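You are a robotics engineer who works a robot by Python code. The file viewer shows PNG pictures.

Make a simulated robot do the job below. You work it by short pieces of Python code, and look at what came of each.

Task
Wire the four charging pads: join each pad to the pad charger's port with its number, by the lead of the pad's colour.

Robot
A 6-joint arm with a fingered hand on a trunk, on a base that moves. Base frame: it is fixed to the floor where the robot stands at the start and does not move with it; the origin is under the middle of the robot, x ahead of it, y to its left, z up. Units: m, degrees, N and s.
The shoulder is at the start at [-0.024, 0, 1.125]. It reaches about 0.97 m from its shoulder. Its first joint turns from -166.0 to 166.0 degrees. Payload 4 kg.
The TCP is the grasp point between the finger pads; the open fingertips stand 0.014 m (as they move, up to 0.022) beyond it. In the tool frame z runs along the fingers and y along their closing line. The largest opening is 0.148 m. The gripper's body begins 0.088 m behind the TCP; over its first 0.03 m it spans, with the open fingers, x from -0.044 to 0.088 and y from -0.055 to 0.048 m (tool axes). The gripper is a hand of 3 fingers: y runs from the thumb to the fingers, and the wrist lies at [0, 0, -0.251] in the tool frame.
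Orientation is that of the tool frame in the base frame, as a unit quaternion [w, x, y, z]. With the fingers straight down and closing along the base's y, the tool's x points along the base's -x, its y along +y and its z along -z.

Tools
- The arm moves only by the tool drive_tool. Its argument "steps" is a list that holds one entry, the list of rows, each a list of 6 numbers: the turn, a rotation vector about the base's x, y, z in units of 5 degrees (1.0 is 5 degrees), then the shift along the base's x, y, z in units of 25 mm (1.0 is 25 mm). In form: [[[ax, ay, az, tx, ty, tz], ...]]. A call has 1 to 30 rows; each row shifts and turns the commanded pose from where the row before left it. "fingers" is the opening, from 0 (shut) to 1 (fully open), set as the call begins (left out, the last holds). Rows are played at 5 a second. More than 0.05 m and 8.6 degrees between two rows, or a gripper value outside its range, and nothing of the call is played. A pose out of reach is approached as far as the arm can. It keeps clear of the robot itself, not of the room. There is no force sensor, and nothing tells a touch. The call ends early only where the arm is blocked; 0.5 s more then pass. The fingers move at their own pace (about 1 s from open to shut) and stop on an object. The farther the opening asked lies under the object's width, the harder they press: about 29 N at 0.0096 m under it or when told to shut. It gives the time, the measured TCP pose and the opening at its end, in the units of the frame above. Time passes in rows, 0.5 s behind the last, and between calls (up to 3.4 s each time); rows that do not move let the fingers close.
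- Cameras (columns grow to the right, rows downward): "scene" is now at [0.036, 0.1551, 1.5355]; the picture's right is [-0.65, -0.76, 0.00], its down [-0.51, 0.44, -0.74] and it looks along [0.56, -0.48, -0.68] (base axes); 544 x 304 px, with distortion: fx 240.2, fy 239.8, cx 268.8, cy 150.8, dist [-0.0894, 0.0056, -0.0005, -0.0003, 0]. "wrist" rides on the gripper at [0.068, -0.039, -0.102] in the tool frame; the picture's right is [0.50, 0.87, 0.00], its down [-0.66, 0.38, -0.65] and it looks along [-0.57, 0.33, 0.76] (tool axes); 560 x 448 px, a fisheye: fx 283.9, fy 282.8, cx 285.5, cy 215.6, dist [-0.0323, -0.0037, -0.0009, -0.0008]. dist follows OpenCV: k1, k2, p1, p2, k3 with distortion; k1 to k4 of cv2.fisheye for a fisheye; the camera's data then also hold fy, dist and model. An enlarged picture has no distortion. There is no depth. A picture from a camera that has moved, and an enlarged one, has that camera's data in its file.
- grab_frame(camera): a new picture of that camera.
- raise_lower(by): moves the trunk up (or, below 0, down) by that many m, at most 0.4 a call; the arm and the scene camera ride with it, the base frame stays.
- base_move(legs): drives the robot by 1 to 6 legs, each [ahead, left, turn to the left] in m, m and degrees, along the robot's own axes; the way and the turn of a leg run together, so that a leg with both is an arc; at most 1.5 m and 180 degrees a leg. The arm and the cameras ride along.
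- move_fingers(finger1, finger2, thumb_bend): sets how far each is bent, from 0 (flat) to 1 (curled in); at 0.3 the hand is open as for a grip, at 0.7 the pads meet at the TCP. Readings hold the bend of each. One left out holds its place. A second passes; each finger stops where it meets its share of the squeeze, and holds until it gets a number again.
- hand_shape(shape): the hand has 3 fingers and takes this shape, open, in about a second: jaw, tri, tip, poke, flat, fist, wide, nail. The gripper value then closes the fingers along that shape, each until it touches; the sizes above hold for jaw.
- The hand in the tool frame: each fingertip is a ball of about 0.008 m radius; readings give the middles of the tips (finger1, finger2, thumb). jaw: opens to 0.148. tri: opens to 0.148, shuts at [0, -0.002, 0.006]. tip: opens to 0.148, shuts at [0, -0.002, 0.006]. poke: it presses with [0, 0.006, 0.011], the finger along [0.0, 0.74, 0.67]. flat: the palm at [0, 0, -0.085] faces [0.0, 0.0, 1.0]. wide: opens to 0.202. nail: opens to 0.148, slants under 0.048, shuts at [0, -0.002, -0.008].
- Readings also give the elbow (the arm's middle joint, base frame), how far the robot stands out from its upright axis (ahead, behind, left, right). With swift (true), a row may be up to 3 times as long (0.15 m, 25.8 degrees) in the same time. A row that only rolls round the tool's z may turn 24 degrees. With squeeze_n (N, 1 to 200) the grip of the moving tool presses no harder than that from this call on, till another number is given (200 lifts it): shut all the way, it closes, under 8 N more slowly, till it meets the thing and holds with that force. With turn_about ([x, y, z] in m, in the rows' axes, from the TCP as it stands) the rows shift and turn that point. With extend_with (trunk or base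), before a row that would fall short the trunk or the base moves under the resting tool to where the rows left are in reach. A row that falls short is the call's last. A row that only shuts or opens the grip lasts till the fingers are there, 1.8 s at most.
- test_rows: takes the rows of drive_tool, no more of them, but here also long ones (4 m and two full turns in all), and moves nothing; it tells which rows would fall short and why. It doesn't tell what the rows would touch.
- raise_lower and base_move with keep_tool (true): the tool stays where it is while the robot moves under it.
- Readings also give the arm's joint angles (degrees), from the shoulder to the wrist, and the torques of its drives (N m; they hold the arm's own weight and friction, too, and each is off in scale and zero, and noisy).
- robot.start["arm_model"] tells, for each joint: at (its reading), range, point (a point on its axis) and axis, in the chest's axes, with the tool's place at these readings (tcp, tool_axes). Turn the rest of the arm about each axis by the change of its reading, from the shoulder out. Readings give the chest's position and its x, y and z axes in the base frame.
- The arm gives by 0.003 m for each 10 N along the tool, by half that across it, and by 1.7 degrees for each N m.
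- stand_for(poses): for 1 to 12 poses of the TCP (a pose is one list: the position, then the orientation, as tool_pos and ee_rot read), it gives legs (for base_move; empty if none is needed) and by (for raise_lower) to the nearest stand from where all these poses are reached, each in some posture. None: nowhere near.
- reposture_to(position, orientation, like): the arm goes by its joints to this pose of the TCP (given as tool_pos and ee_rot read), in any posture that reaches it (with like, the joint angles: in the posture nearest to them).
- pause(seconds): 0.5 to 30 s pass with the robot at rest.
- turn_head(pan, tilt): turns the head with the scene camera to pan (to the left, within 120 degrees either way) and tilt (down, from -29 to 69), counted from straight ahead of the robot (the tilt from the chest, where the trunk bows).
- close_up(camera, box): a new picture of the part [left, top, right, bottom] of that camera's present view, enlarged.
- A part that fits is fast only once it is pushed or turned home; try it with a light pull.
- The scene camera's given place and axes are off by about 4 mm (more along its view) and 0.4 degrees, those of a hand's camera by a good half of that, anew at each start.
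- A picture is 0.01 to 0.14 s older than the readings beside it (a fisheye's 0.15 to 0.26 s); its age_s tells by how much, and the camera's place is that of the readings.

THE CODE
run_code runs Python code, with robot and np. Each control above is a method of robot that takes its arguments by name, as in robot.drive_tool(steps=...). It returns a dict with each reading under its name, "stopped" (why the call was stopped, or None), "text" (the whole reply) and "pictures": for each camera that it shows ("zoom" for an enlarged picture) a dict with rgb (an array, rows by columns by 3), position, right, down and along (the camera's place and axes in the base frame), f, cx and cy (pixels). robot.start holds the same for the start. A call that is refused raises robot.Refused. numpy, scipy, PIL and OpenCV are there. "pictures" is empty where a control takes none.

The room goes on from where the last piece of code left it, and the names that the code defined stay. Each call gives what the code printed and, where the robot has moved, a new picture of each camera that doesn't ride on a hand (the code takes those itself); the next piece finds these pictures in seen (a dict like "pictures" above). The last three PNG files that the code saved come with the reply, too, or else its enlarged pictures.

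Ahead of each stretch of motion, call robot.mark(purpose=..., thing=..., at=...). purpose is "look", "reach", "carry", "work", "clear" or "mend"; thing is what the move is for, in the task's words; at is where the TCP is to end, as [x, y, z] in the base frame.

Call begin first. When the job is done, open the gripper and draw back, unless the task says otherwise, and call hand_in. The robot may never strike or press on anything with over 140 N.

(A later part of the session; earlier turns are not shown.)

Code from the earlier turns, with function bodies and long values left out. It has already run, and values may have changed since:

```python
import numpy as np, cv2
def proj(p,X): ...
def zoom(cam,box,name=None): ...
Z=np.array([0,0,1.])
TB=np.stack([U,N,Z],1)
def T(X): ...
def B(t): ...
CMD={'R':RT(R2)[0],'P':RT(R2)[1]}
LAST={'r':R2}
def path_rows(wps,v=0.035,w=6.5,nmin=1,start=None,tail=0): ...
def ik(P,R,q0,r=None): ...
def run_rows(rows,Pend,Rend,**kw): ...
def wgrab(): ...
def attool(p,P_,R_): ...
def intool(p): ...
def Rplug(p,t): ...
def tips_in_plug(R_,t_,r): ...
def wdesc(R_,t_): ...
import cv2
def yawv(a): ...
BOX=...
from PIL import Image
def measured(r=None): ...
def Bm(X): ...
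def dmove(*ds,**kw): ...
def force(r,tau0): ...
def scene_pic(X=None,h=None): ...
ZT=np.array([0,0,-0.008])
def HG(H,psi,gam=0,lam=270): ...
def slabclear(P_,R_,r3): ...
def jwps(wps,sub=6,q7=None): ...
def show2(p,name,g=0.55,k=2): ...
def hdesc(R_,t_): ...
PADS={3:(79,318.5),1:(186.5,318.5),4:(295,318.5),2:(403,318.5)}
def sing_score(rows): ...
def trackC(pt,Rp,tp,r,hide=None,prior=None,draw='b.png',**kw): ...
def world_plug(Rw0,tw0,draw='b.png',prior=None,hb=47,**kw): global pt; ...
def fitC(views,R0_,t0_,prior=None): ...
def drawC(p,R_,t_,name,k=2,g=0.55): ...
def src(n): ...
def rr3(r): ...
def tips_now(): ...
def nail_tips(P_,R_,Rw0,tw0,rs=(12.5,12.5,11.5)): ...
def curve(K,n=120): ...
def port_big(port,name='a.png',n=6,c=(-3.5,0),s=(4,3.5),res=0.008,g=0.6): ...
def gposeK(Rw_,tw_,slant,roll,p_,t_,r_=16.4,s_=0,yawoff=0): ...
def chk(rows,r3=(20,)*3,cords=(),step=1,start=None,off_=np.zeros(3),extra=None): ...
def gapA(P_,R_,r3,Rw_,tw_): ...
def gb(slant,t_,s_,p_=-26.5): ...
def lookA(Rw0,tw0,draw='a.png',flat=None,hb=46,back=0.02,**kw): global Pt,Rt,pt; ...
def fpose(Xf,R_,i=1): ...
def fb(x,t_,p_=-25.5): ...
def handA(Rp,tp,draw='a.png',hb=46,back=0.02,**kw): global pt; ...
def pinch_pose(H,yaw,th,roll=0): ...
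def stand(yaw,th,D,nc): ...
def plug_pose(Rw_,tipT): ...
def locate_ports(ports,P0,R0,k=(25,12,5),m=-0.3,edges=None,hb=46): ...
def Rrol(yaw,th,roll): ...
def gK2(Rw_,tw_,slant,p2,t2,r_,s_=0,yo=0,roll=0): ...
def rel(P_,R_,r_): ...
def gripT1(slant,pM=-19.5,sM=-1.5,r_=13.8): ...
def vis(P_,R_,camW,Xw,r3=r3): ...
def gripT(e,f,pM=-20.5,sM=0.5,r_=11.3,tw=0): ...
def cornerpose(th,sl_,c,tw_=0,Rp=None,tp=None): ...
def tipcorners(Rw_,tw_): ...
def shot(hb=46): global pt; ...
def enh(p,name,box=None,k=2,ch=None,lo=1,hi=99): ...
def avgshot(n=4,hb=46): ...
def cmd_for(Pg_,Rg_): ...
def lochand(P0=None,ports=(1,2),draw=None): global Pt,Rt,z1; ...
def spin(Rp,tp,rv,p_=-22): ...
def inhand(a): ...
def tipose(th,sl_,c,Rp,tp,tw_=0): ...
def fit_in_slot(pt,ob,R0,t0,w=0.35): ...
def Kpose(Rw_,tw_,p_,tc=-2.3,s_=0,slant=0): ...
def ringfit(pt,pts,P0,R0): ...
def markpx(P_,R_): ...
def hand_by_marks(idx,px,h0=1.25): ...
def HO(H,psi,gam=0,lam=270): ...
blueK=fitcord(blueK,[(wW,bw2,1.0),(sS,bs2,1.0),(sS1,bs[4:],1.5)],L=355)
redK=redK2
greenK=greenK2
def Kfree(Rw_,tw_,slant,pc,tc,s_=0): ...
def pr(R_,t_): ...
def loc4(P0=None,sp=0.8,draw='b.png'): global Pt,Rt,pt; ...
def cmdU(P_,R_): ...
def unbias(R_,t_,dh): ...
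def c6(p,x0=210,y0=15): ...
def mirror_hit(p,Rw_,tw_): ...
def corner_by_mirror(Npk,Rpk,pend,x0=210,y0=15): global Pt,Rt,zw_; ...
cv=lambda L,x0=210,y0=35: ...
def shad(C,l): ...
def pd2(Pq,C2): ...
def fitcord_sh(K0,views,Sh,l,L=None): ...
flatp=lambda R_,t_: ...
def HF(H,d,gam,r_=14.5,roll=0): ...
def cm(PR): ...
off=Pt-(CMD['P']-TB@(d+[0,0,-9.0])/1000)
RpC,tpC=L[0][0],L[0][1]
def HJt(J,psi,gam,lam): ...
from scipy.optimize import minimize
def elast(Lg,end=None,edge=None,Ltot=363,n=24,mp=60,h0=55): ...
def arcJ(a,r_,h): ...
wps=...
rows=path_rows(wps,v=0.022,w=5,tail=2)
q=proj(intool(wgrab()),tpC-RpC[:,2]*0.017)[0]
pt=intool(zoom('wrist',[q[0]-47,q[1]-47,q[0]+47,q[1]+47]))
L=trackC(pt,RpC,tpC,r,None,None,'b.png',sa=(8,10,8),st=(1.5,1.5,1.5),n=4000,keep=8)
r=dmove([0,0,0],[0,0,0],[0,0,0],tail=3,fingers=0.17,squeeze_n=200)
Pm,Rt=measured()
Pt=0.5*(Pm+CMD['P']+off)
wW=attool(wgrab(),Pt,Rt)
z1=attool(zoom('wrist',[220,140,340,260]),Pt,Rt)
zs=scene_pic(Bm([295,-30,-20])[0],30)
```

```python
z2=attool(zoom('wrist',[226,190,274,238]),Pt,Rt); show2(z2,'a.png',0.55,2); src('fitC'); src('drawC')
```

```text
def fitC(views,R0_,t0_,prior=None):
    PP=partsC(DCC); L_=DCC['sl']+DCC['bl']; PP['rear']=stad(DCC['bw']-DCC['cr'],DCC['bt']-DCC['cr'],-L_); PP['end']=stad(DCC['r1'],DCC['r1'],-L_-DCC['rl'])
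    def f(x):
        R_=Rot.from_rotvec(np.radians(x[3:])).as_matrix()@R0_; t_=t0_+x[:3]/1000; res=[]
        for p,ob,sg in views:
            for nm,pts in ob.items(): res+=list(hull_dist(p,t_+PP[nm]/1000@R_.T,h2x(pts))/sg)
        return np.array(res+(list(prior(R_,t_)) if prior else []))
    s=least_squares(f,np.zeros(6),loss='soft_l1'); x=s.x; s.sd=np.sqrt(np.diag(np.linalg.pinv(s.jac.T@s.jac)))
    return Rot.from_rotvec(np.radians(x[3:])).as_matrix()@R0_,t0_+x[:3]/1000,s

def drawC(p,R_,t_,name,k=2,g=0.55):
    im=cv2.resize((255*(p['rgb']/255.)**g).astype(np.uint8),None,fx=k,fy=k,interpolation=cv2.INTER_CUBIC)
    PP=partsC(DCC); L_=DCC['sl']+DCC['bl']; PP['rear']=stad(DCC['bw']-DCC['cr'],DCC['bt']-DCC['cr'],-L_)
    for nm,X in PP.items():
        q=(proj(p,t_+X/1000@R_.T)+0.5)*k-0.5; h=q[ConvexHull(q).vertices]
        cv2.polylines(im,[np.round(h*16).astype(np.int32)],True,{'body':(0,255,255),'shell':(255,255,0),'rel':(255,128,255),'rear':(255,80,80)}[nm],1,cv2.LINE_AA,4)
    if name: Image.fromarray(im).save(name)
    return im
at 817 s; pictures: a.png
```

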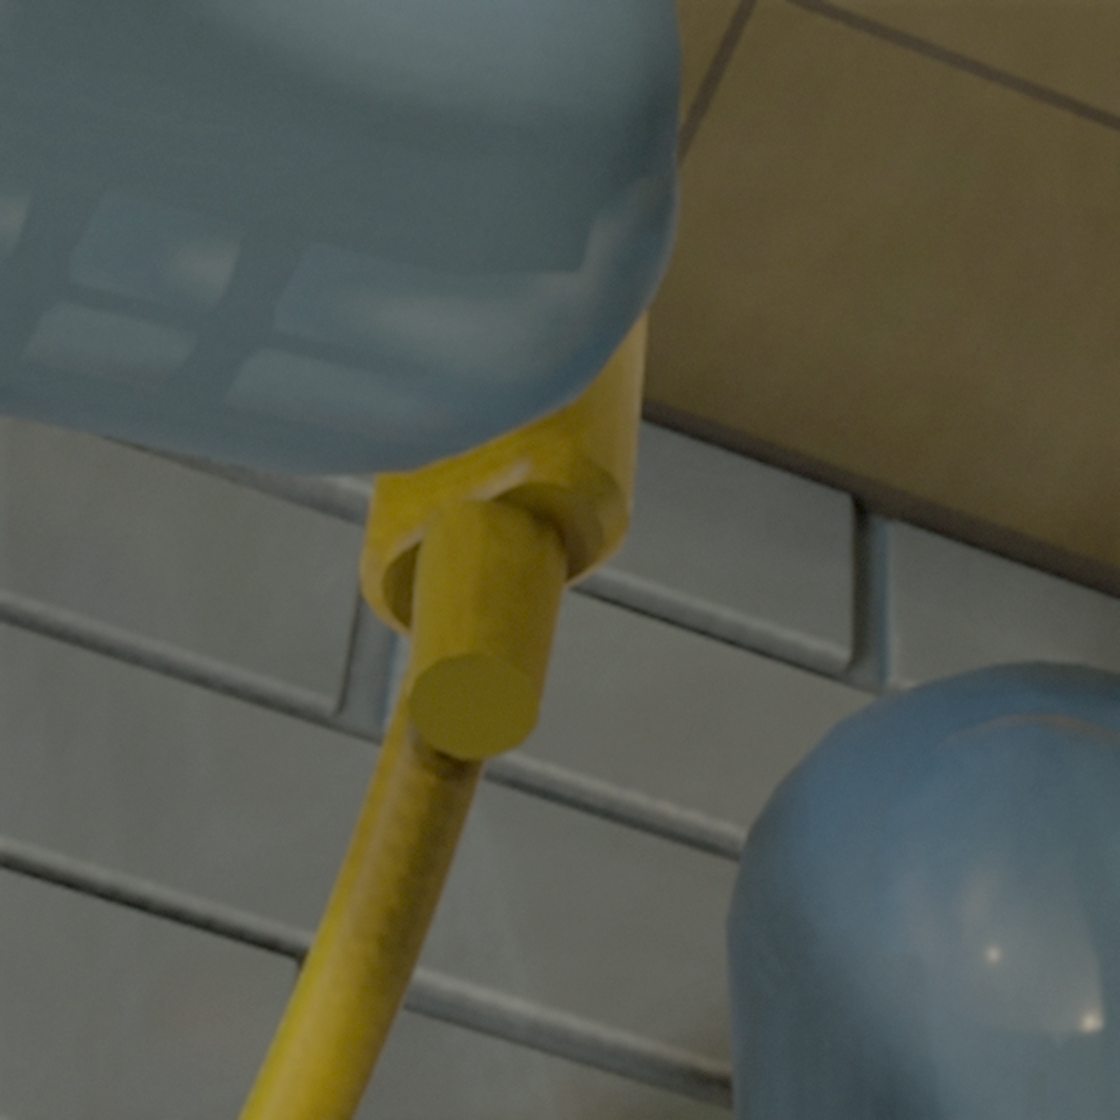

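```python
ob={'body':[(647,320),(640,420),(632,510),(620,545),(575,584),(405,631),(372,603),(360,565),(374,485)],'rel':[(416,560),(411,680),(567,560),(543,700)],'end':[(409,705),(428,668),(472,654),(520,668),(539,706),(520,745),(475,760),(428,744)],'rear':[(384,585),(395,555),(420,541),(520,486),(570,481),(600,505),(600,545)]}
res=[]
for yw in (200,240,280):
    R0=Rplug(-Z,yawv(yw)); t0=Bm([297,-45,-45])[0]
    R1,t1,s=fitC([(z2,ob,2.0)],R0,t0); print(wdesc(R1,t1),s.sd.round(2),round(s.cost,1),'joint',(T(t1-R1[:,2]*0.0245)*1000).round(1)); res.append((s.cost,R1,t1))
_,Rw_,tw_=min(res,key=lambda x:x[0]); drawC(z2,Rw_,tw_,'a.png'); print(T(z2['position'])*1000)
zs=scene_pic(Bm([295,-45,-35])[0],8); drawC(zs,Rw_,tw_,'c.png')
```

```text
tip [297.75 -34.74 -56.82] axis [ 0.007 -0.019 -1.   ] (yaw -71.1) top [-0.846  0.533 -0.016] [0.93 0.16 1.3  0.5  0.73 1.79] 3.8 joint [297.6 -34.3 -32.3]
tip [297.75 -34.74 -56.82] axis [ 0.007 -0.019 -1.   ] (yaw -71.1) top [ 0.846 -0.533  0.016] [0.93 0.16 1.3  0.64 0.69 1.79] 3.8 joint [297.6 -34.3 -32.3]
tip [297.76 -34.77 -56.78] axis [ 0.007 -0.02  -1.   ] (yaw -71.1) top [ 0.847 -0.532  0.016] [0.91 0.16 1.3  0.45 0.75 1.73] 3.8 joint [297.6 -34.3 -32.3]
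[ 318.9864 -119.0868   94.5919]
at 817 s; pictures: a.png, c.png
```

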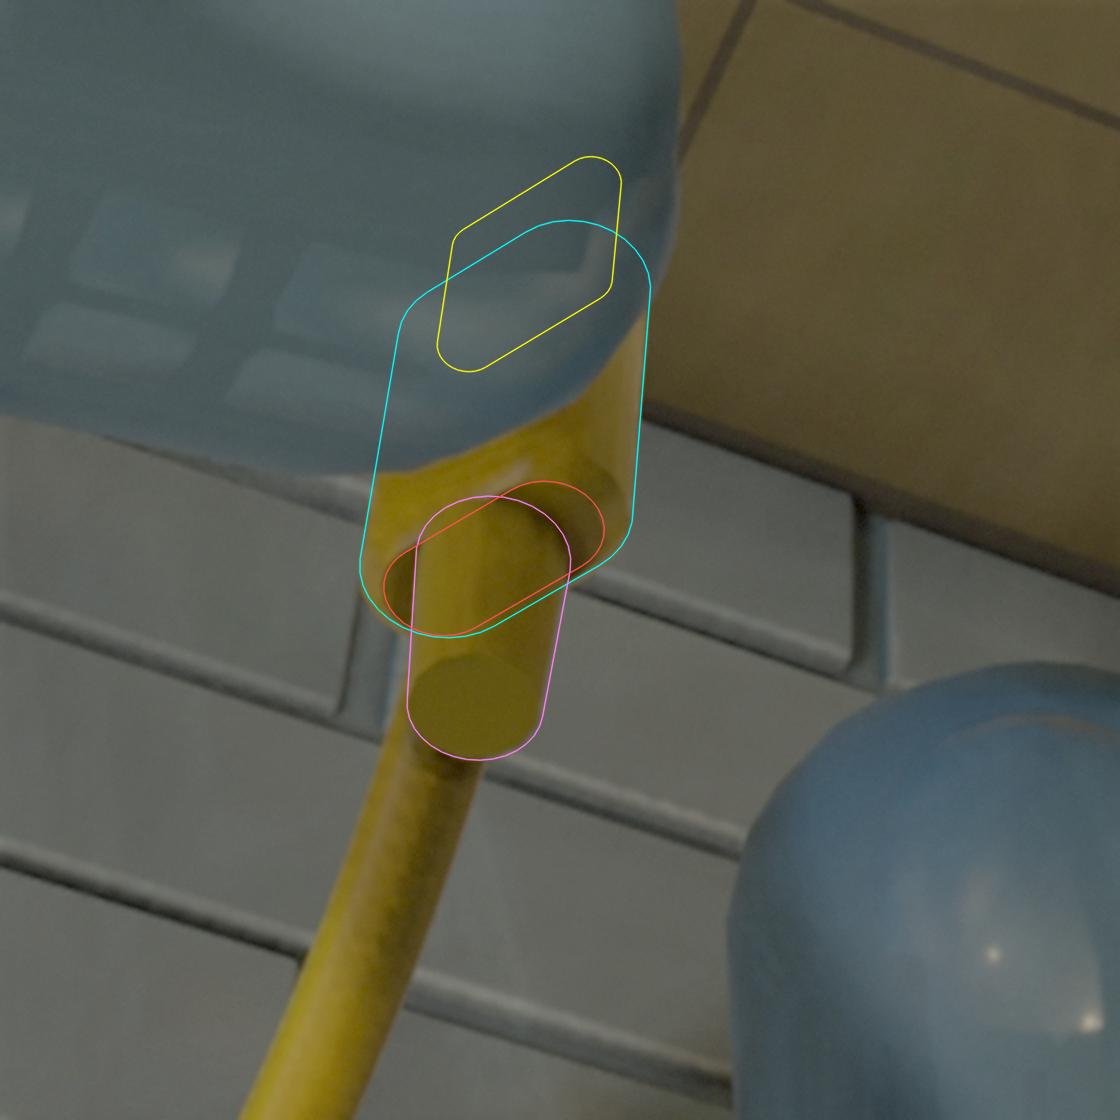

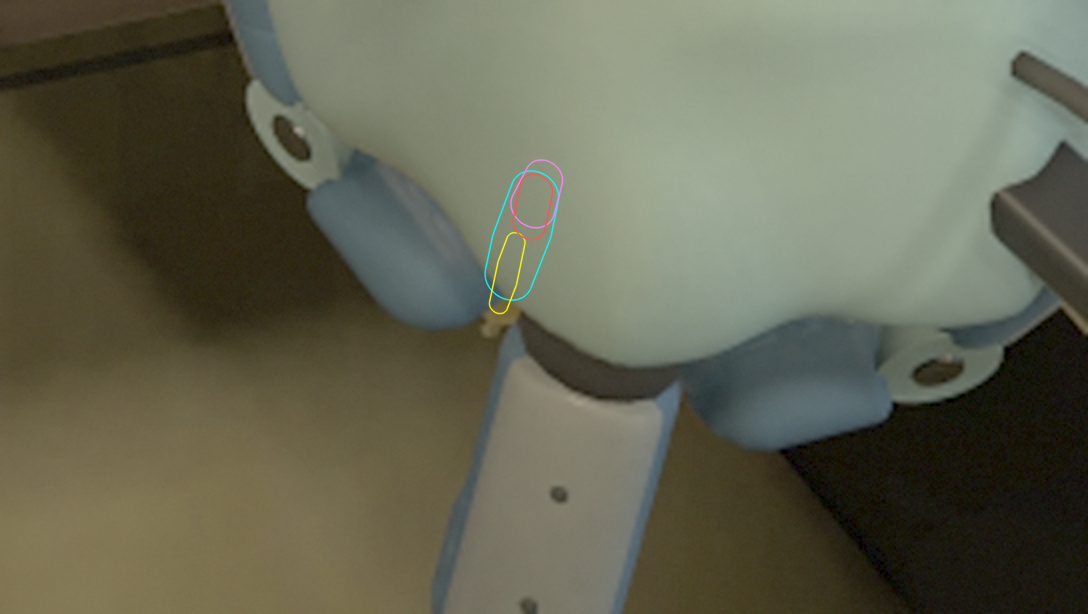

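```python
z3=attool(zoom('wrist',[226,190,274,238]),Pt,Rt); drawC(z3,Rw_,tw_,'a.png')
Hc=np.array([297.7,-35.5,-36.5])
for psi in (178,190,238,248,258,268,278,288,298):
    out=[]
    for lam in (250,270,290):
        for gam in range(0,34,1):
            g=HG(Hc,psi,gam,lam); c=slabclear(*g,(18.3,)*3)
            if c[0]>=1.5: break
        q,e=ik(*g,np.r_[10,35,0,140,0,-20,141-psi]); out.append((lam,gam,c,q[3:].round(0).tolist()))
    print(psi,out)
```

```text
178 [(250, 33, (1.7, 24), [150.0, 9.0, -61.0, -39.0]), (270, 33, (1.5, 24), [150.0, -12.0, -61.0, -35.0]), (290, 33, (-0.4, 24), [146.0, -33.0, -53.0, -26.0])]
190 [(250, 33, (-1.7, 24), [150.0, 9.0, -61.0, -51.0]), (270, 33, (-1.4, 24), [150.0, -12.0, -61.0, -47.0]), (290, 33, (-3.1, 24), [146.0, -33.0, -53.0, -38.0])]
238 [(250, 33, (-1.5, 24), [150.0, 9.0, -61.0, -99.0]), (270, 33, (0.4, 24), [150.0, -12.0, -61.0, -95.0]), (290, 33, (0.4, 24), [146.0, -33.0, -53.0, -86.0])]
248 [(250, 33, (1.4, 24), [150.0, 9.0, -61.0, -109.0]), (270, 28, (1.5, 24), [148.0, -11.0, -51.0, -103.0]), (290, 28, (1.7, 24), [145.0, -31.0, -45.0, -93.0])]
258 [(250, 23, (1.9, 31), [146.0, 6.0, -41.0, -120.0]), (270, 17, (2.0, 24), [144.0, -11.0, -30.0, -110.0]), (290, 16, (1.7, 28), [141.0, -28.0, -26.0, -98.0])]
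268 [(250, 14, (1.9, 31), [142.0, 4.0, -24.0, -130.0]), (270, 11, (2.0, 31), [140.0, -12.0, -19.0, -118.0]), (290, 10, (2.3, 31), [138.0, -28.0, -16.0, -105.0])]
278 [(250, 13, (2.0, 50), [141.0, 4.0, -22.0, -140.0]), (270, 15, (2.0, 50), [142.0, -11.0, -26.0, -130.0]), (290, 20, (1.9, 50), [143.0, -28.0, -32.0, -120.0])]
288 [(250, 24, (1.7, 43), [147.0, 7.0, -43.0, -150.0]), (270, 24, (1.5, 43), [147.0, -11.0, -43.0, -142.0]), (290, 29, (1.6, 43), [146.0, -31.0, -47.0, -134.0])]
298 [(250, 33, (1.7, 43), [150.0, 9.0, -61.0, -159.0]), (270, 33, (1.5, 43), [150.0, -12.0, -61.0, -155.0]), (290, 33, (-0.4, 43), [146.0, -33.0, -53.0, -146.0])]
at 817 s; pictures: a.png
```

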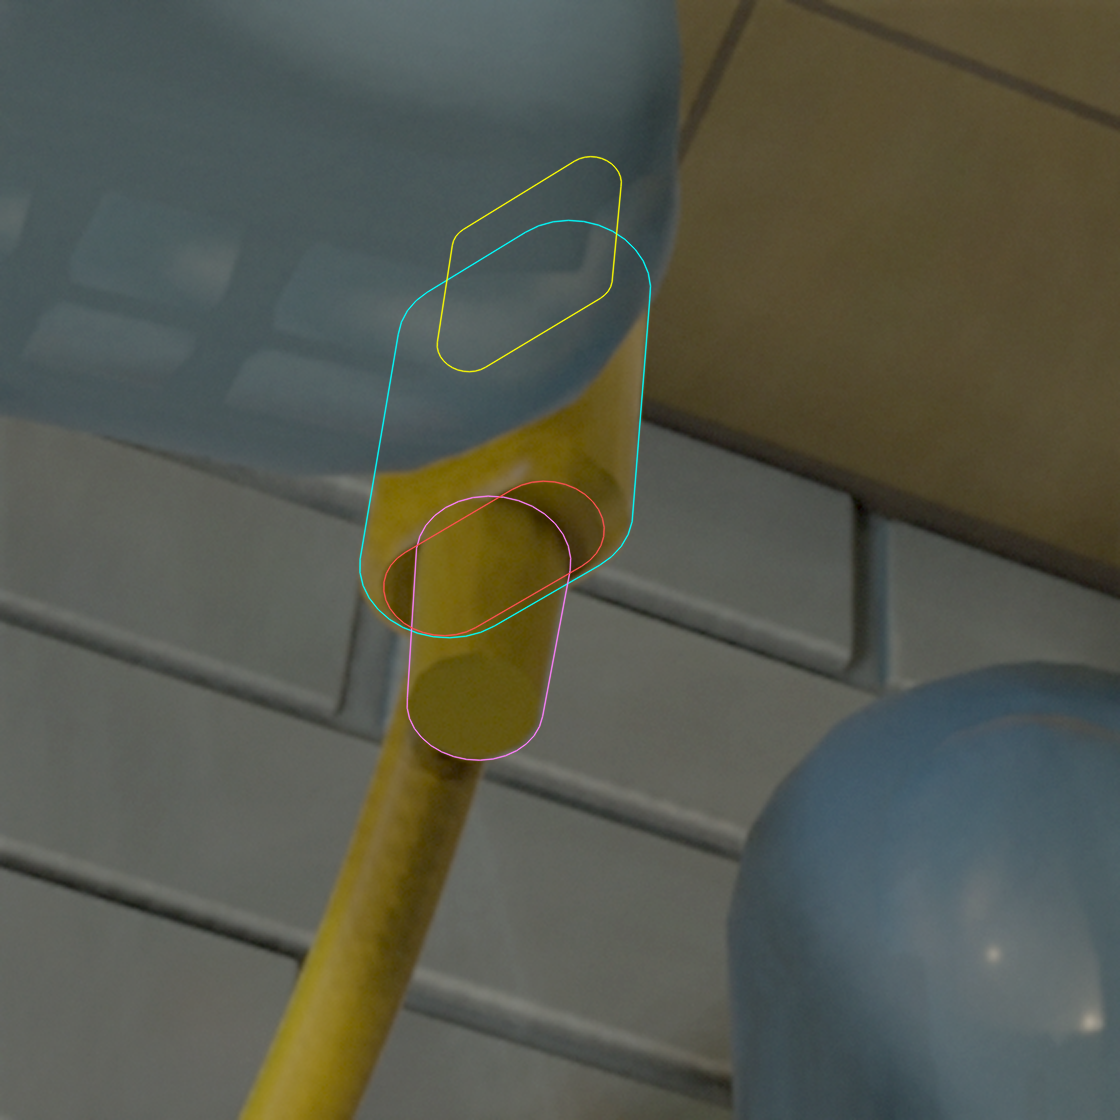

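```python
print(BOX)
def box_sd(X,lo,hi):
    c=(lo+hi)/2; h=(hi-lo)/2; q=np.abs(X-c)-h; s=np.sign(X-c)
    out=np.maximum(q,0); d=np.linalg.norm(out,axis=1); ins=d==0
    g=out*s/np.maximum(d,1e-9)[:,None]; k=q.argmax(1); gi=np.zeros_like(X); gi[np.arange(len(X)),k]=s[np.arange(len(X)),k]
    return np.where(ins,q.max(1),d),np.where(ins[:,None],gi,g)
OBS=[(np.array([17,0,-24.]),np.array([466,400,0.])),(np.array([153.5,217,-10.]),np.array([326.5,269,34.])),(np.array([-500,410,-500.]),np.array([900,600,900.]))]+[(np.array([PADS[i][0]-33.9,301,-10.]),np.array([PADS[i][0]+33.9,385,22.6])) for i in PADS]
def rod(K0,A,end=None,Lg=90,Ltot=363,n=36,mp=40,kA=1.0,balls=None,obs=OBS):
    ds=Ltot/n; K0=np.array(K0,float); s=np.r_[0,np.cumsum(np.linalg.norm(np.diff(K0,axis=0),axis=1))]
    X0=np.stack([np.interp(np.linspace(0,s[-1],n+1),s,K0[:,k]) for k in range(3)],1); V0=np.diff(X0,axis=0); V0/=np.linalg.norm(V0,axis=1)[:,None]
    A=np.array(A,float); wk=np.r_[2*kA,np.ones(n-1)]
    def XX(v):
        V=v.reshape(n,3); l=np.linalg.norm(V,axis=1)[:,None]; D=V/l; return D,l,np.vstack([A,A+np.cumsum(D,0)*ds])
    def E(v):
        D,l,X=XX(v); dD=np.diff(np.vstack([[0,0,1.],D]),axis=0); e=0.5*Lg**3/ds*np.sum(wk[:,None]*dD**2); gD=Lg**3/ds*wk[:,None]*dD; gD[:-1]-=Lg**3/ds*wk[1:,None]*dD[1:]
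        gX=np.zeros_like(X); e+=X[1:,2].sum()*ds+mp*X[-1,2]; gX[1:,2]+=ds; gX[-1,2]+=mp
        if end is not None: d=X[-1]-end; e+=200*d@d; gX[-1]+=400*d
        Xs=np.vstack([X,0.5*(X[1:]+X[:-1])]); gs=np.zeros_like(Xs)
        for lo,hi in obs:
            d,g=box_sd(Xs,lo,hi); p=np.maximum(0,2-d); e+=100*np.sum(p**2); gs-=200*p[:,None]*g
        if balls is not None:
            dv=Xs[:,None]-balls[None,:,:3]; d=np.linalg.norm(dv,axis=2); p=np.maximum(0,balls[:,3]+2-d); e+=30*np.sum(p**2); gs-=60*np.sum((p/np.maximum(d,1e-6))[...,None]*dv,1)
        gX+=gs[:n+1]; gX[1:]+=0.5*gs[n+1:]; gX[:-1]+=0.5*gs[n+1:]
        gD+=np.cumsum(gX[:0:-1],0)[::-1]*ds; gV=(gD-D*np.sum(gD*D,1)[:,None])/l
        e+=1e3*np.sum((l-1)**2); gV+=2e3*(l-1)*D
        return e/1e4,gV.ravel()/1e4
    s=minimize(E,V0.ravel(),jac=True,method='L-BFGS-B',options=dict(maxiter=6000,maxfun=20000,ftol=1e-13,gtol=1e-7)); return XX(s.x)[2],s.fun
zs=scene_pic(Bm([295,130,50])[0],45); AY=[299.5,246.3,55]
Ks=[]
for Lg in (75,90,105):
  for Lt in (355,):
    X,e=rod([AY,[299,230,100],[299,150,90],[299,0,5],[298,-34,-32]],AY,np.array([297.6,-35,-32.3]),Lg,Lt); Ks.append(X); print(Lg,Lt,X[::4,1:].round(0).tolist())
im=cv2.resize((255*(zs['rgb']/255.)**0.6).astype(np.uint8),None,fx=2,fy=2)
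for X,c in zip(Ks,[(255,0,0),(0,255,0),(0,255,255)]):
    for q in proj(zs,Bm(X))*2: cv2.circle(im,(int(q[0]),int(q[1])),2,c,-1)
Image.fromarray(im).save('c.png')
```

```text
{'charger': ([153.5, 217, 0], [326.5, 269, 34.0], 3), 'pad3': ([45, 301, 0], [113, 400, 22.6], 3), 'pad1': ([151.7, 301, 0], [219.5, 400, 22.6], 3), 'pad4': ([261, 301, 0], [329, 400, 22.6], 3), 'pad2': ([369, 301, 0], [437, 400, 22.6], 3), 'wall': ([-1000, 410, -100], [2000, 600, 2000], 0), 'flangeL': ([137, 222, 0], [153.5, 264, 3.5], 0), 'flangeR': ([326.5, 222, 0], [343, 264, 3.5], 0), 'flange3L': ([29, 308, 0], [45, 394, 4.8], 0), 'flange3R': ([113, 308, 0], [129, 394, 4.8], 0)}
75 355 [[246.0, 55.0], [229.0, 87.0], [195.0, 92.0], [161.0, 77.0], [128.0, 57.0], [93.0, 38.0], [57.0, 24.0], [22.0, 11.0], [-9.0, -7.0], [-35.0, -32.0]]
90 355 [[246.0, 55.0], [231.0, 90.0], [196.0, 107.0], [157.0, 103.0], [121.0, 87.0], [88.0, 66.0], [56.0, 43.0], [24.0, 20.0], [-7.0, -5.0], [-35.0, -32.0]]
105 355 [[246.0, 55.0], [231.0, 90.0], [196.0, 106.0], [156.0, 103.0], [120.0, 89.0], [86.0, 68.0], [54.0, 45.0], [24.0, 20.0], [-6.0, -5.0], [-35.0, -32.0]]
at 817 s; pictures: c.png
```

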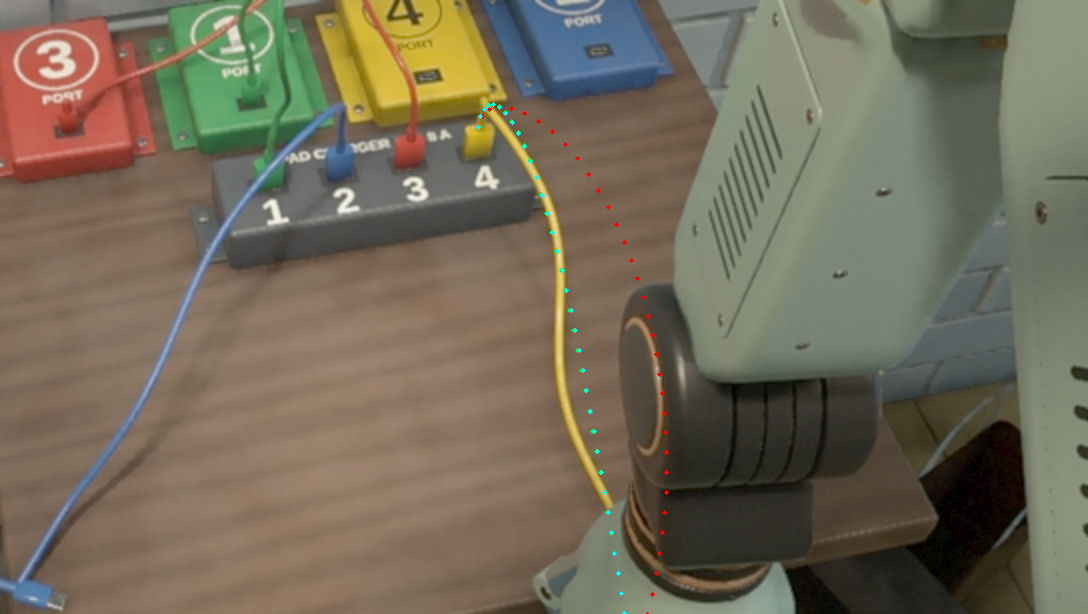

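```python
CY=np.array([295,318.5,40.])
rb=curve(redK); gb=curve(greenK); balls=np.c_[np.vstack([rb,gb]),np.full(len(rb)+len(gb),3.0)]; print(len(balls))
starts={'right':[AY,[310,235,100],[380,220,80],[420,280,50],[370,335,45],CY],'front':[AY,[295,220,100],[300,150,60],[350,170,40],[345,270,45],CY],'back':[AY,[315,260,105],[360,330,90],[340,395,60],[290,380,50],CY],'up':[AY,[299,220,110],[298,240,180],[296,310,180],[295,335,100],CY],'left':[AY,[290,232,110],[240,235,150],[215,290,150],[260,330,110],CY]}
for Lg in (80,95):
  for nm,K0 in starts.items():
    X,e=rod(K0,AY,CY,Lg,355,balls=balls); print(Lg,nm,round(e,1),X[::4].round(0).astype(int).tolist())
```

```text
240
80 right 4.5 [[300, 246, 55], [315, 239, 89], [350, 226, 100], [388, 221, 90], [416, 233, 67], [424, 261, 41], [405, 291, 26], [371, 311, 25], [333, 318, 30], [295, 319, 40]]
80 front 4.2 [[300, 246, 55], [312, 233, 88], [339, 207, 97], [368, 188, 80], [388, 188, 47], [390, 210, 16], [373, 242, 2], [348, 272, 5], [321, 296, 20], [295, 318, 40]]
80 back 4.5 [[300, 246, 55], [315, 239, 89], [350, 226, 100], [388, 221, 90], [416, 233, 67], [424, 261, 41], [405, 291, 26], [371, 311, 25], [333, 318, 30], [295, 319, 40]]
80 up 4.7 [[300, 246, 55], [284, 252, 90], [252, 267, 106], [218, 288, 104], [192, 313, 90], [181, 340, 64], [197, 360, 36], [233, 360, 21], [267, 342, 26], [295, 319, 40]]
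80 left 4.8 [[300, 246, 55], [285, 256, 89], [257, 277, 106], [227, 302, 106], [202, 330, 94], [191, 360, 71], [206, 377, 41], [239, 370, 23], [270, 346, 26], [295, 319, 40]]
95 right 5.9 [[300, 246, 55], [313, 242, 91], [347, 237, 110], [386, 237, 107], [416, 249, 86], [424, 271, 56], [406, 296, 32], [371, 312, 24], [333, 318, 29], [295, 319, 40]]
95 front 5.8 [[300, 246, 55], [312, 236, 90], [343, 216, 102], [375, 200, 89], [396, 200, 56], [396, 217, 22], [377, 246, 3], [349, 273, 5], [321, 297, 19], [295, 318, 40]]
95 back 5.9 [[300, 246, 55], [313, 242, 91], [347, 237, 110], [386, 237, 107], [416, 249, 86], [424, 271, 56], [406, 296, 32], [371, 312, 24], [333, 318, 29], [295, 319, 40]]
95 up 5.9 [[300, 246, 55], [313, 242, 91], [347, 237, 110], [386, 237, 107], [416, 249, 86], [424, 271, 56], [406, 296, 32], [371, 312, 24], [333, 318, 29], [295, 319, 40]]
95 left 6.3 [[300, 246, 55], [287, 254, 91], [261, 273, 113], [232, 299, 119], [208, 328, 111], [197, 358, 88], [208, 376, 56], [238, 370, 33], [269, 347, 30], [295, 319, 39]]
at 817 s; pictures: none, as the robot has not moved
```

```python
yelH=Ks[1].copy()
q0=np.array(LAST['r']['joint angles'])
for lam in (250,253,256,259):
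    g=HO([297.7,-36.8,-36.5],269,13,lam); q,e=ik(*g,np.r_[10,35,0,140,0,-20,-128]); print(lam,q,slabclear(g[0]+off,g[1],(18.3,)*3),slabclear(g[0]+off,g[1],(19.5,)*3),slabclear(g[0]+off,g[1],(12,)*3))
lamY=254
gG=HO([297.7,-36.8,-36.5],269,13,lamY); gH=(gG[0]-gG[1][:,2]*0.019+TB@np.array([0,-1,0])/1000,gG[1])
wps=jwps([gH],sub=6)
best=[]
for w_ in (4.5,5,5.5,6,6.5,7):
    rows=path_rows(wps,v=0.012,w=w_,tail=3); print(w_,len(rows),sing_score(rows))
rows=path_rows(wps,v=0.012,w=6,tail=3)
def plugK(R_,t_): return np.array([T(t_-R_[:,2]*x)*1000 for x in np.linspace(0,0.0245,6)])
chk(rows,(20.3,)*3,[yelH[::3],plugK(Rw_,tw_)],off_=off,extra=lambda P_,R_:slabclear(P_,R_,(20.3,)*3))
```

```text
250 [   8.5   40.8    0.   141.7    3.8  -22.8 -131.1] (3.3, 31) (2.7, 31) (6.4, 31)
253 [   9.    40.8    0.   141.8    1.6  -23.  -129.5] (3.7, 31) (3.1, 31) (6.7, 31)
256 [   9.6   40.8    0.   141.9   -0.6  -23.1 -127.9] (4.0, 31) (3.5, 31) (7.0, 31)
259 [  10.1   40.8    0.   141.9   -2.8  -23.2 -126.3] (4.4, 31) (3.8, 31) (7.3, 31)
4.5 14 (0.47, 11.1, 143.9)
5 13 (0.15, 36.2, 143.9)
5.5 12 (0.87, 9.5, 143.9)
6 12 (0.87, 10.3, 143.9)
6.5 11 (0.6, 12.4, 143.9)
7 11 (0.6, 13.2, 143.9)
[289. -58.  -9.] {'table': -19.5} [(15.9, 19), (18.6, 19)] [  9.  35.   0. 134.   0.   9. -96.] (6.8, 27)
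[290. -56. -12.] {'table': -22.0} [(14.2, 19), (16.7, 19)] [  9.  35.   0. 136.  -0.   5. -99.] (6.2, 27)
[291. -54. -15.] {'table': -24.2} [(12.7, 19), (15.1, 19)] [   9.   36.    0.  137.   -5.    1. -100.] (6.2, 27)
[292. -51. -17.] {'table': -26.5} [(11.7, 19), (14.1, 19)] [   9.   36.    0.  138.    2.   -3. -111.] (6.7, 27)
[293. -49. -19.] {'table': -28.8} [(11.0, 19), (13.1, 38)] [   9.   36.    0.  140.    1.   -8. -114.] (7.7, 27)
[294. -47. -19.] {'table': -30.3} [(10.6, 19), (12.2, 38)] [   9.   36.    0.  141.    1.  -12. -119.] (9.1, 27)
[295. -45. -19.] {'table': -31.0} [(9.8, 38), (12.4, 38)] [   9.   37.    0.  142.    1.  -16. -123.] (10.5, 24)
[296. -43. -18.] {'table': -31.1} [(9.4, 38), (13.5, 38)] [   9.   37.    0.  143.    1.  -20. -127.] (11.4, 24)
[297. -42. -18.] {'table': -31.0} [(9.3, 38), (14.2, 38)] [   9.   37.    0.  144.    1.  -22. -129.] (11.8, 24)
rows 12 bad 0
at 817 s; pictures: none, as the robot has not moved
```

```python
rows=path_rows(wps,v=0.012,w=5.5,tail=3)
r=run_rows(rows,*gH,fingers=0.16); TAU0=r['joint torques']
Pm,Rt=measured(); Pt=0.5*(Pm+CMD['P']+off)
q=proj(attool(wgrab(),Pt,Rt),tw_-Rw_[:,2]*0.017)[0]; z4=attool(zoom('wrist',[q[0]-30,q[1]-30,q[0]+30,q[1]+30]),Pt,Rt); drawC(z4,Rw_,tw_,'b.png'); show2(z4,'c.png',0.55,2)
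wW=attool(wgrab(),Pt,Rt); show2(wW,'a.png',0.6,2)
```

```text
t 819.5 tcp(T) [296.7705 -41.5779 -26.3   ] err mm(T) [ 1.0718 -0.3169 -0.0513] rot err [ 0.0963 -0.1496 -0.3395] stopped None
 bend [0.69, 0.69, 0.57] tips [[0.0181, 0.0102, -0.0095], [-0.018, 0.0096, -0.008], [0.0001, -0.0201, -0.0084]] 
 q [8.8, 37.1, 0.0, 143.8, 1.9, -21.5, -129.3] tau [1.55, -15.59, 0.14, -0.22, 0.05, -0.46, -0.08]
at 820 s; pictures: scene, b.png, c.png, a.png
```

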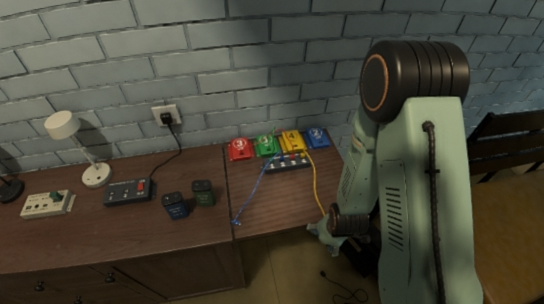

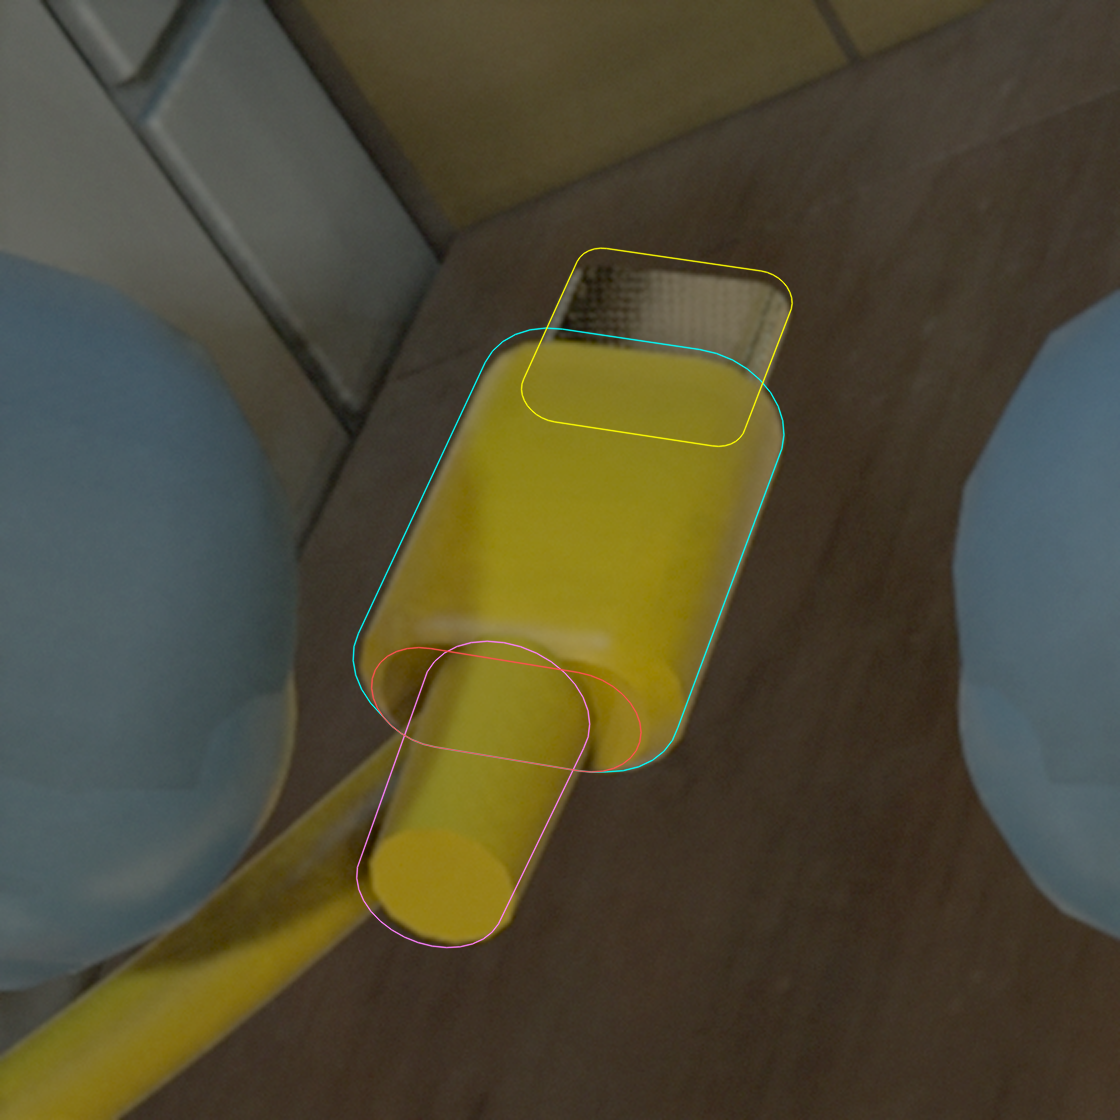

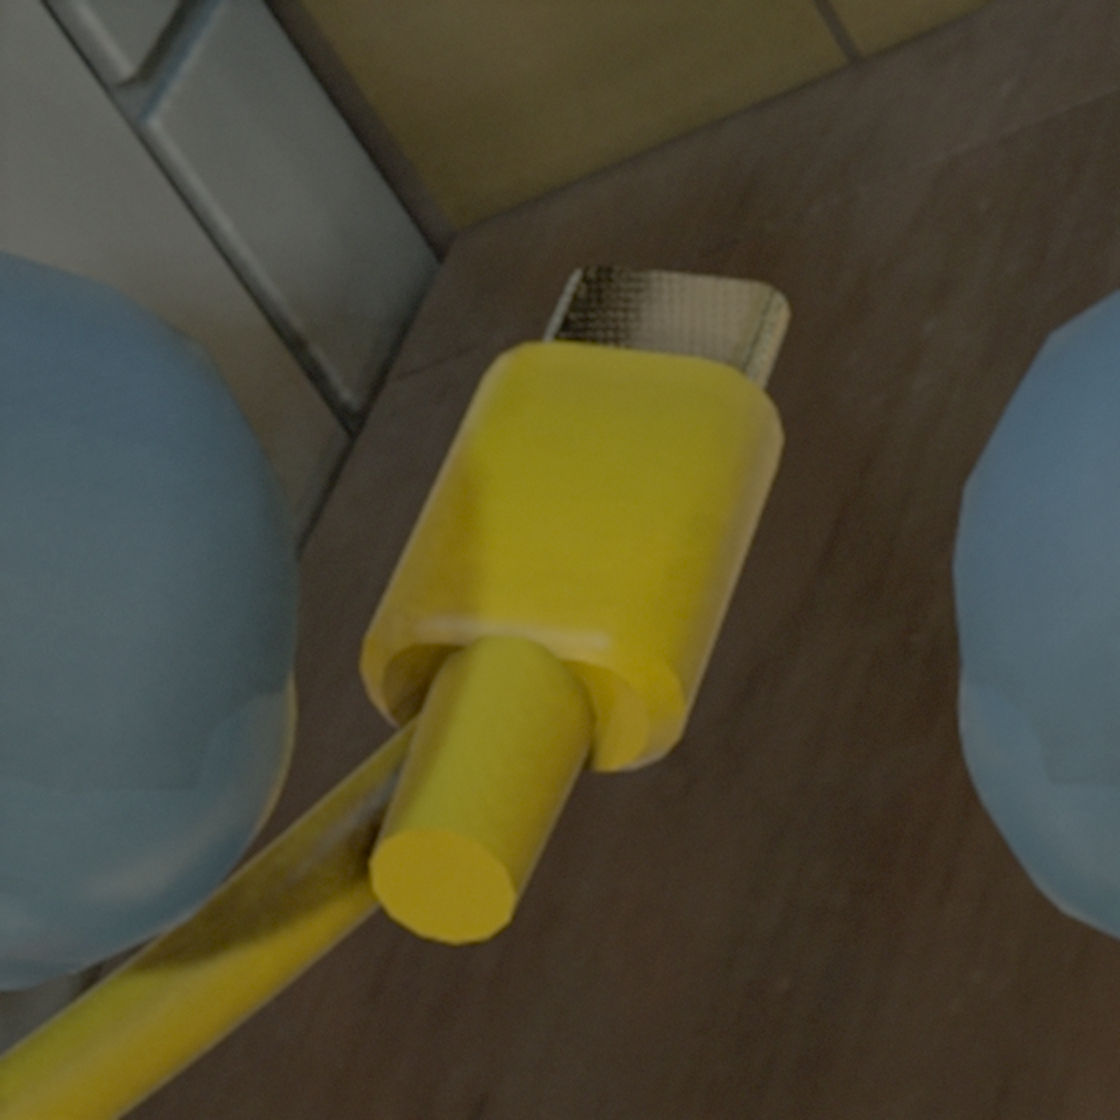

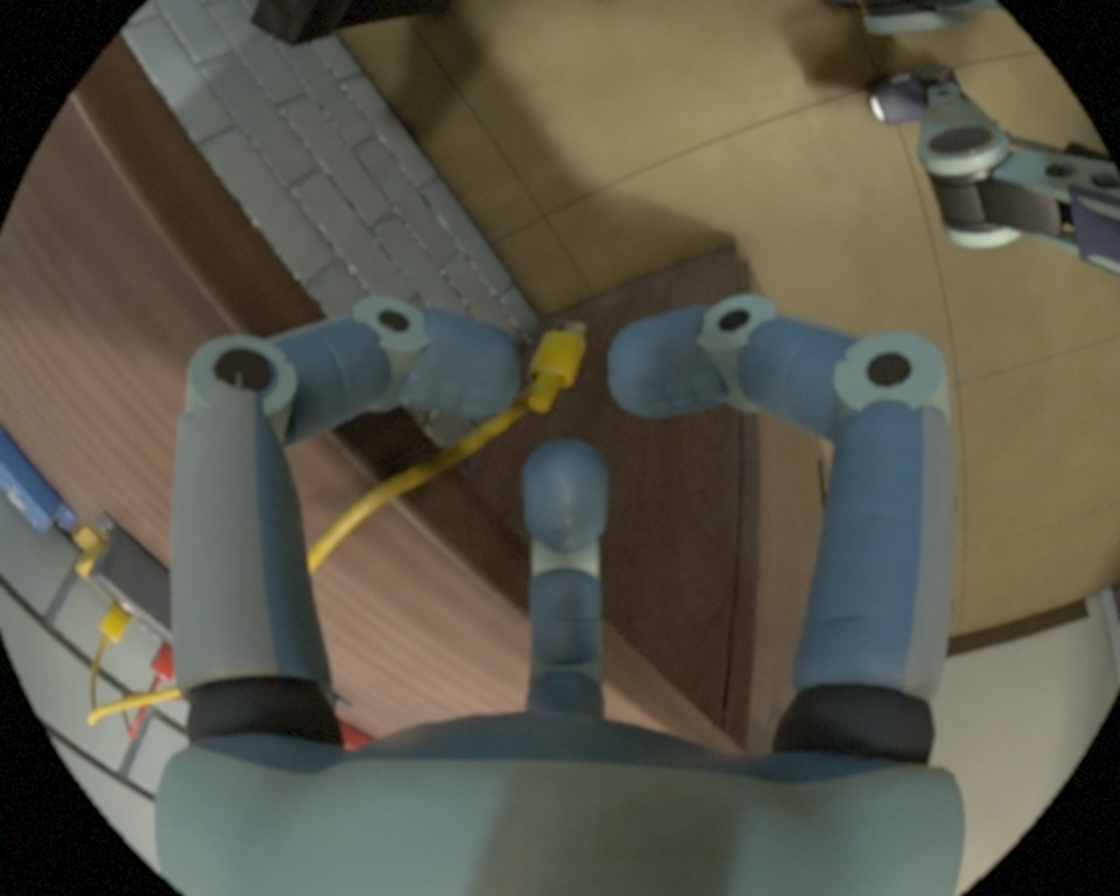

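```python
ob4={'body':[(361,660),(380,600),(440,470),(490,365),(520,345),(600,345),(720,361),(770,397),(784,435),(740,565),(688,725),(660,757),(600,771),(390,718)],'shell':[(548,335),(578,272),(600,266),(700,273),(765,283),(790,308),(768,380)],'rel':[(440,680),(385,830),(588,755),(525,885)],'end':[(370,870),(385,838),(425,827),(480,842),(512,880),(508,922),(460,943),(400,922)]}
R1,t1,s=fitC([(z4,ob4,2.0)],Rw_,tw_); print(wdesc(R1,t1),s.sd.round(2),round(s.cost,1))
R2,t2,s=fitC([(z4,ob4,2.0),(z2,ob,6.0)],Rw_,tw_); print(wdesc(R2,t2),s.sd.round(2),round(s.cost,1))
Rw_,tw_=R1,t1
Hc=T(tw_-Rw_[:,2]*0.0203)*1000; print(Hc)
tn=tips_now(); print((tn*1000).round(1).tolist())
for psi in (265,269):
    g=HG(Hc+[0,-0.8,0],psi,12,258); print(psi,((g[0]+tn@g[1].T-tw_)@Rw_*1000).round(1).tolist(),nail_tips(*g,Rw_,tw_),slabclear(*g,(19.5,)*3),hdesc(g[1].T@Rw_,g[1].T@(tw_-g[0])))
drawC(z4,Rw_,tw_,'b.png');
```

```text
tip [297.08 -34.11 -57.27] axis [-0.006  0.006 -1.   ] (yaw 135.7) top [ 0.857 -0.515 -0.008] [0.49 0.22 0.78 0.23 0.44 1.45] 2.9
tip [297.37 -34.45 -56.61] axis [-0.009  0.009 -1.   ] (yaw 135.4) top [ 0.86  -0.51  -0.012] [0.19 0.1  0.28 0.17 0.24 1.4 ] 6.5
[297.1963 -34.2199 -36.9681]
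[[17.5, 8.5, -9.0], [-17.5, 8.4, -8.1], [-0.4, -21.6, -8.2]]
265 [[-17.4, 10.1, -17.4], [1.9, -18.7, -22.1], [17.1, 12.3, -23.3]] [[-11.7, 5.8, -17.8], [0.1, -12.0, -21.2], [8.7, 6.9, -21.8]] (-1.6, 31) tool tip [ 2.51  2.27 12.04] axis tilt x 9.13 y 7.35 normal az -34.3
269 [[-16.7, 11.3, -17.5], [0.6, -18.9, -21.9], [17.9, 11.0, -23.5]] [[-11.3, 6.6, -17.8], [-0.8, -12.1, -21.1], [9.1, 6.2, -21.9]] (1.2, 31) tool tip [ 2.35  2.44 12.04] axis tilt x 8.59 y 7.97 normal az -30.3
at 820 s; pictures: scene, b.png
```

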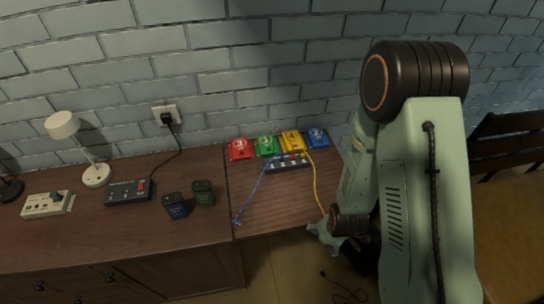

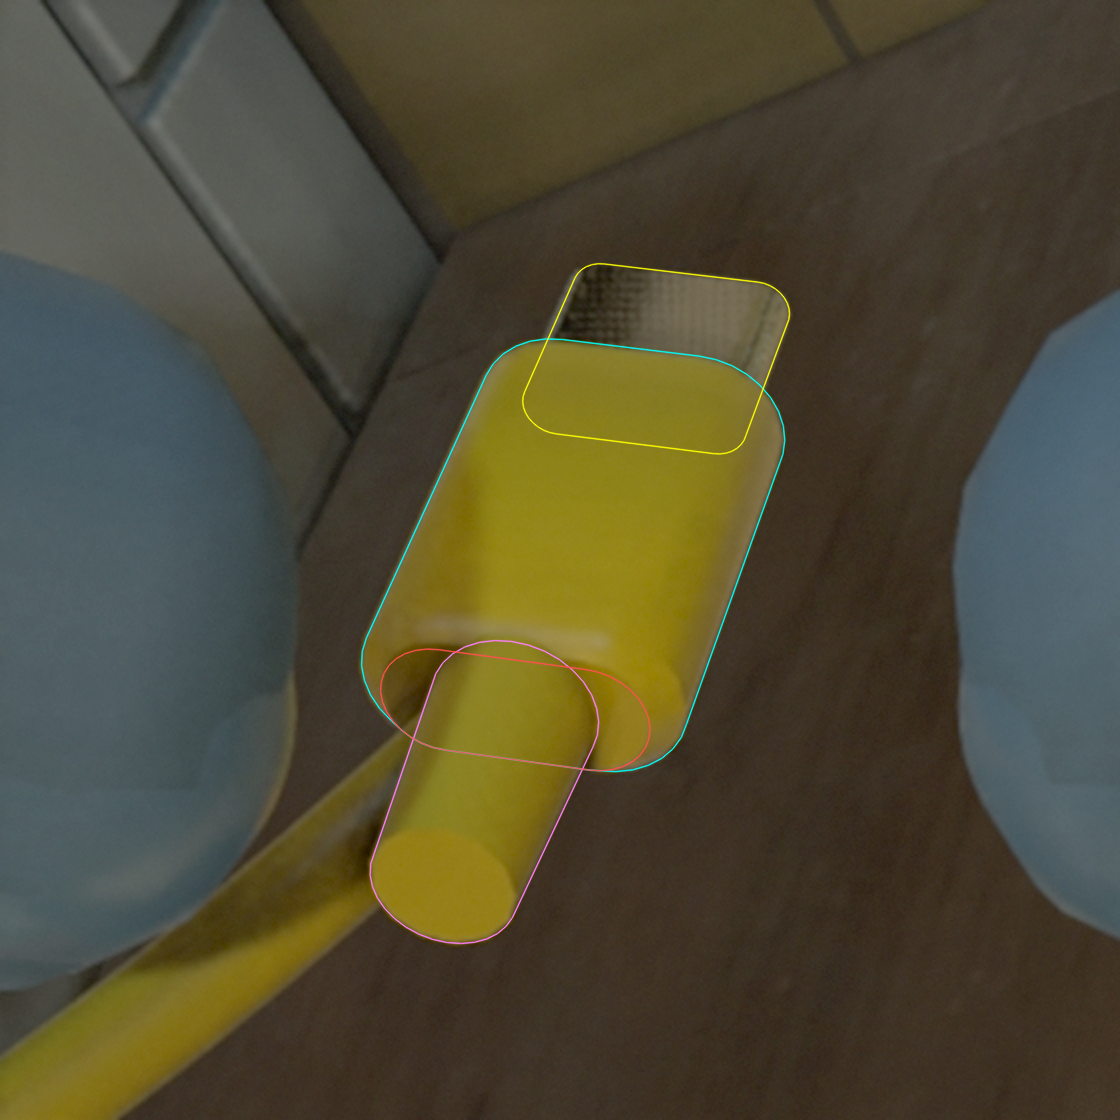

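```python
off=Pt-CMD['P']; print((off@TB*1000).round(2))
Hc=0.5*(T(t1-R1[:,2]*0.0201)+T(t2-R2[:,2]*0.0201))*1000
for psi,gam,lam in ((269,12,262),(270,12,264),(270,11,268)):
    g=HG(Hc+[0,-0.6,0],psi,gam,lam); print(psi,gam,lam,slabclear(*g,(18,)*3),ik(g[0]-off,g[1],np.array(r['joint angles']))[0])
g=HO(Hc+[0,-0.6,0],270,12,264)
rows=path_rows([g],v=0.006,w=3,tail=3); chk(rows,(18.3,)*3,[yelH[::3],plugK(Rw_,tw_)],off_=off,extra=lambda P_,R_:slabclear(P_,R_,(18.3,)*3))
r=run_rows(rows,*g,fingers=0.135); print((force(r,TAU0)@TB).round(1))
Pm,Rt=measured(); Pt=0.5*(Pm+CMD['P']+off)
Rw_,tw_=world_plug(Rw_,tw_,draw='b.png',sa=(3,3,5),st=(1,1,1))
print(((Pt+tips_now()@Rt.T-tw_)@Rw_*1000).round(1).tolist(),((Pt+Rt@ZT-tw_)@Rw_*1000).round(1))
```

```text
[1.2  0.38 0.21]
269 12 262 (2.3, 31) [  10.5   40.6    0.   140.9   -5.2  -21.  -124.3]
270 12 264 (3.2, 31) [  10.8   40.6    0.   140.8   -6.7  -21.  -124.2]
270 11 268 (2.8, 31) [  11.4   40.4    0.   140.2   -9.9  -19.2 -121.6]
[297. -42. -20.] {'table': -32.9} [(7.1, 38), (11.3, 19)] [   9.   38.    0.  144.    0.  -22. -128.] (12.7, 24)
[297. -40. -25.] {'table': -37.4} [(5.3, 38), (8.8, 38)] [  10.   38.    0.  143.   -2.  -21. -127.] (11.0, 24)
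[297. -38. -30.] {'table': -42.6} [(4.9, 38), (7.1, 38)] [  10.   39.    0.  142.   -4.  -21. -126.] (8.0, 31)
[297. -36. -35.] {'table': -47.2} [(6.1, 38), (7.0, 19)] [  11.   40.    0.  141.   -6.  -21. -125.] (4.5, 31)
[297. -35. -37.] {'table': -49.2} [(7.0, 38), (7.3, 19)] [  11.   41.    0.  141.   -7.  -21. -124.] (3.1, 31)
rows 8 bad 0
t 821.2 tcp(T) [295.8392 -32.0332 -44.9   ] err mm(T) [-0.5138  1.7181 -0.0291] rot err [ 0.391  -0.0041 -0.1757] stopped None
 bend [0.7, 0.7, 0.58] tips [[0.0166, 0.0088, -0.0085], [-0.0166, 0.0086, -0.0085], [-0.0002, -0.0178, -0.0081]] 
 q [10.7, 40.5, 0.0, 140.9, -6.9, -21.4, -123.8] tau [1.44, -16.26, 0.6, 0.39, -0.07, -0.44, -0.08]
[-1.2  0.5 -3.8]
   tool tip [ 2.62  1.87 12.94] axis tilt x 9.57 y 7.26 normal az -29.5 167 226
   tool tip [ 2.62  1.87 12.94] axis tilt x 9.57 y 7.26 normal az -29.5 167 226
   tool tip [ 2.62  1.87 12.94] axis tilt x 9.57 y 7.26 normal az -29.5 167 226
tip [296.67 -33.07 -58.11] axis [-0.004  0.006 -1.   ] (yaw 124.5) top [ 0.856 -0.517 -0.007]
[[-15.0, 10.1, -17.7], [0.2, -17.6, -23.1], [15.8, 9.6, -23.8]] [ -1.2   0.4 -21.1]
at 821 s; pictures: scene, b.png
```

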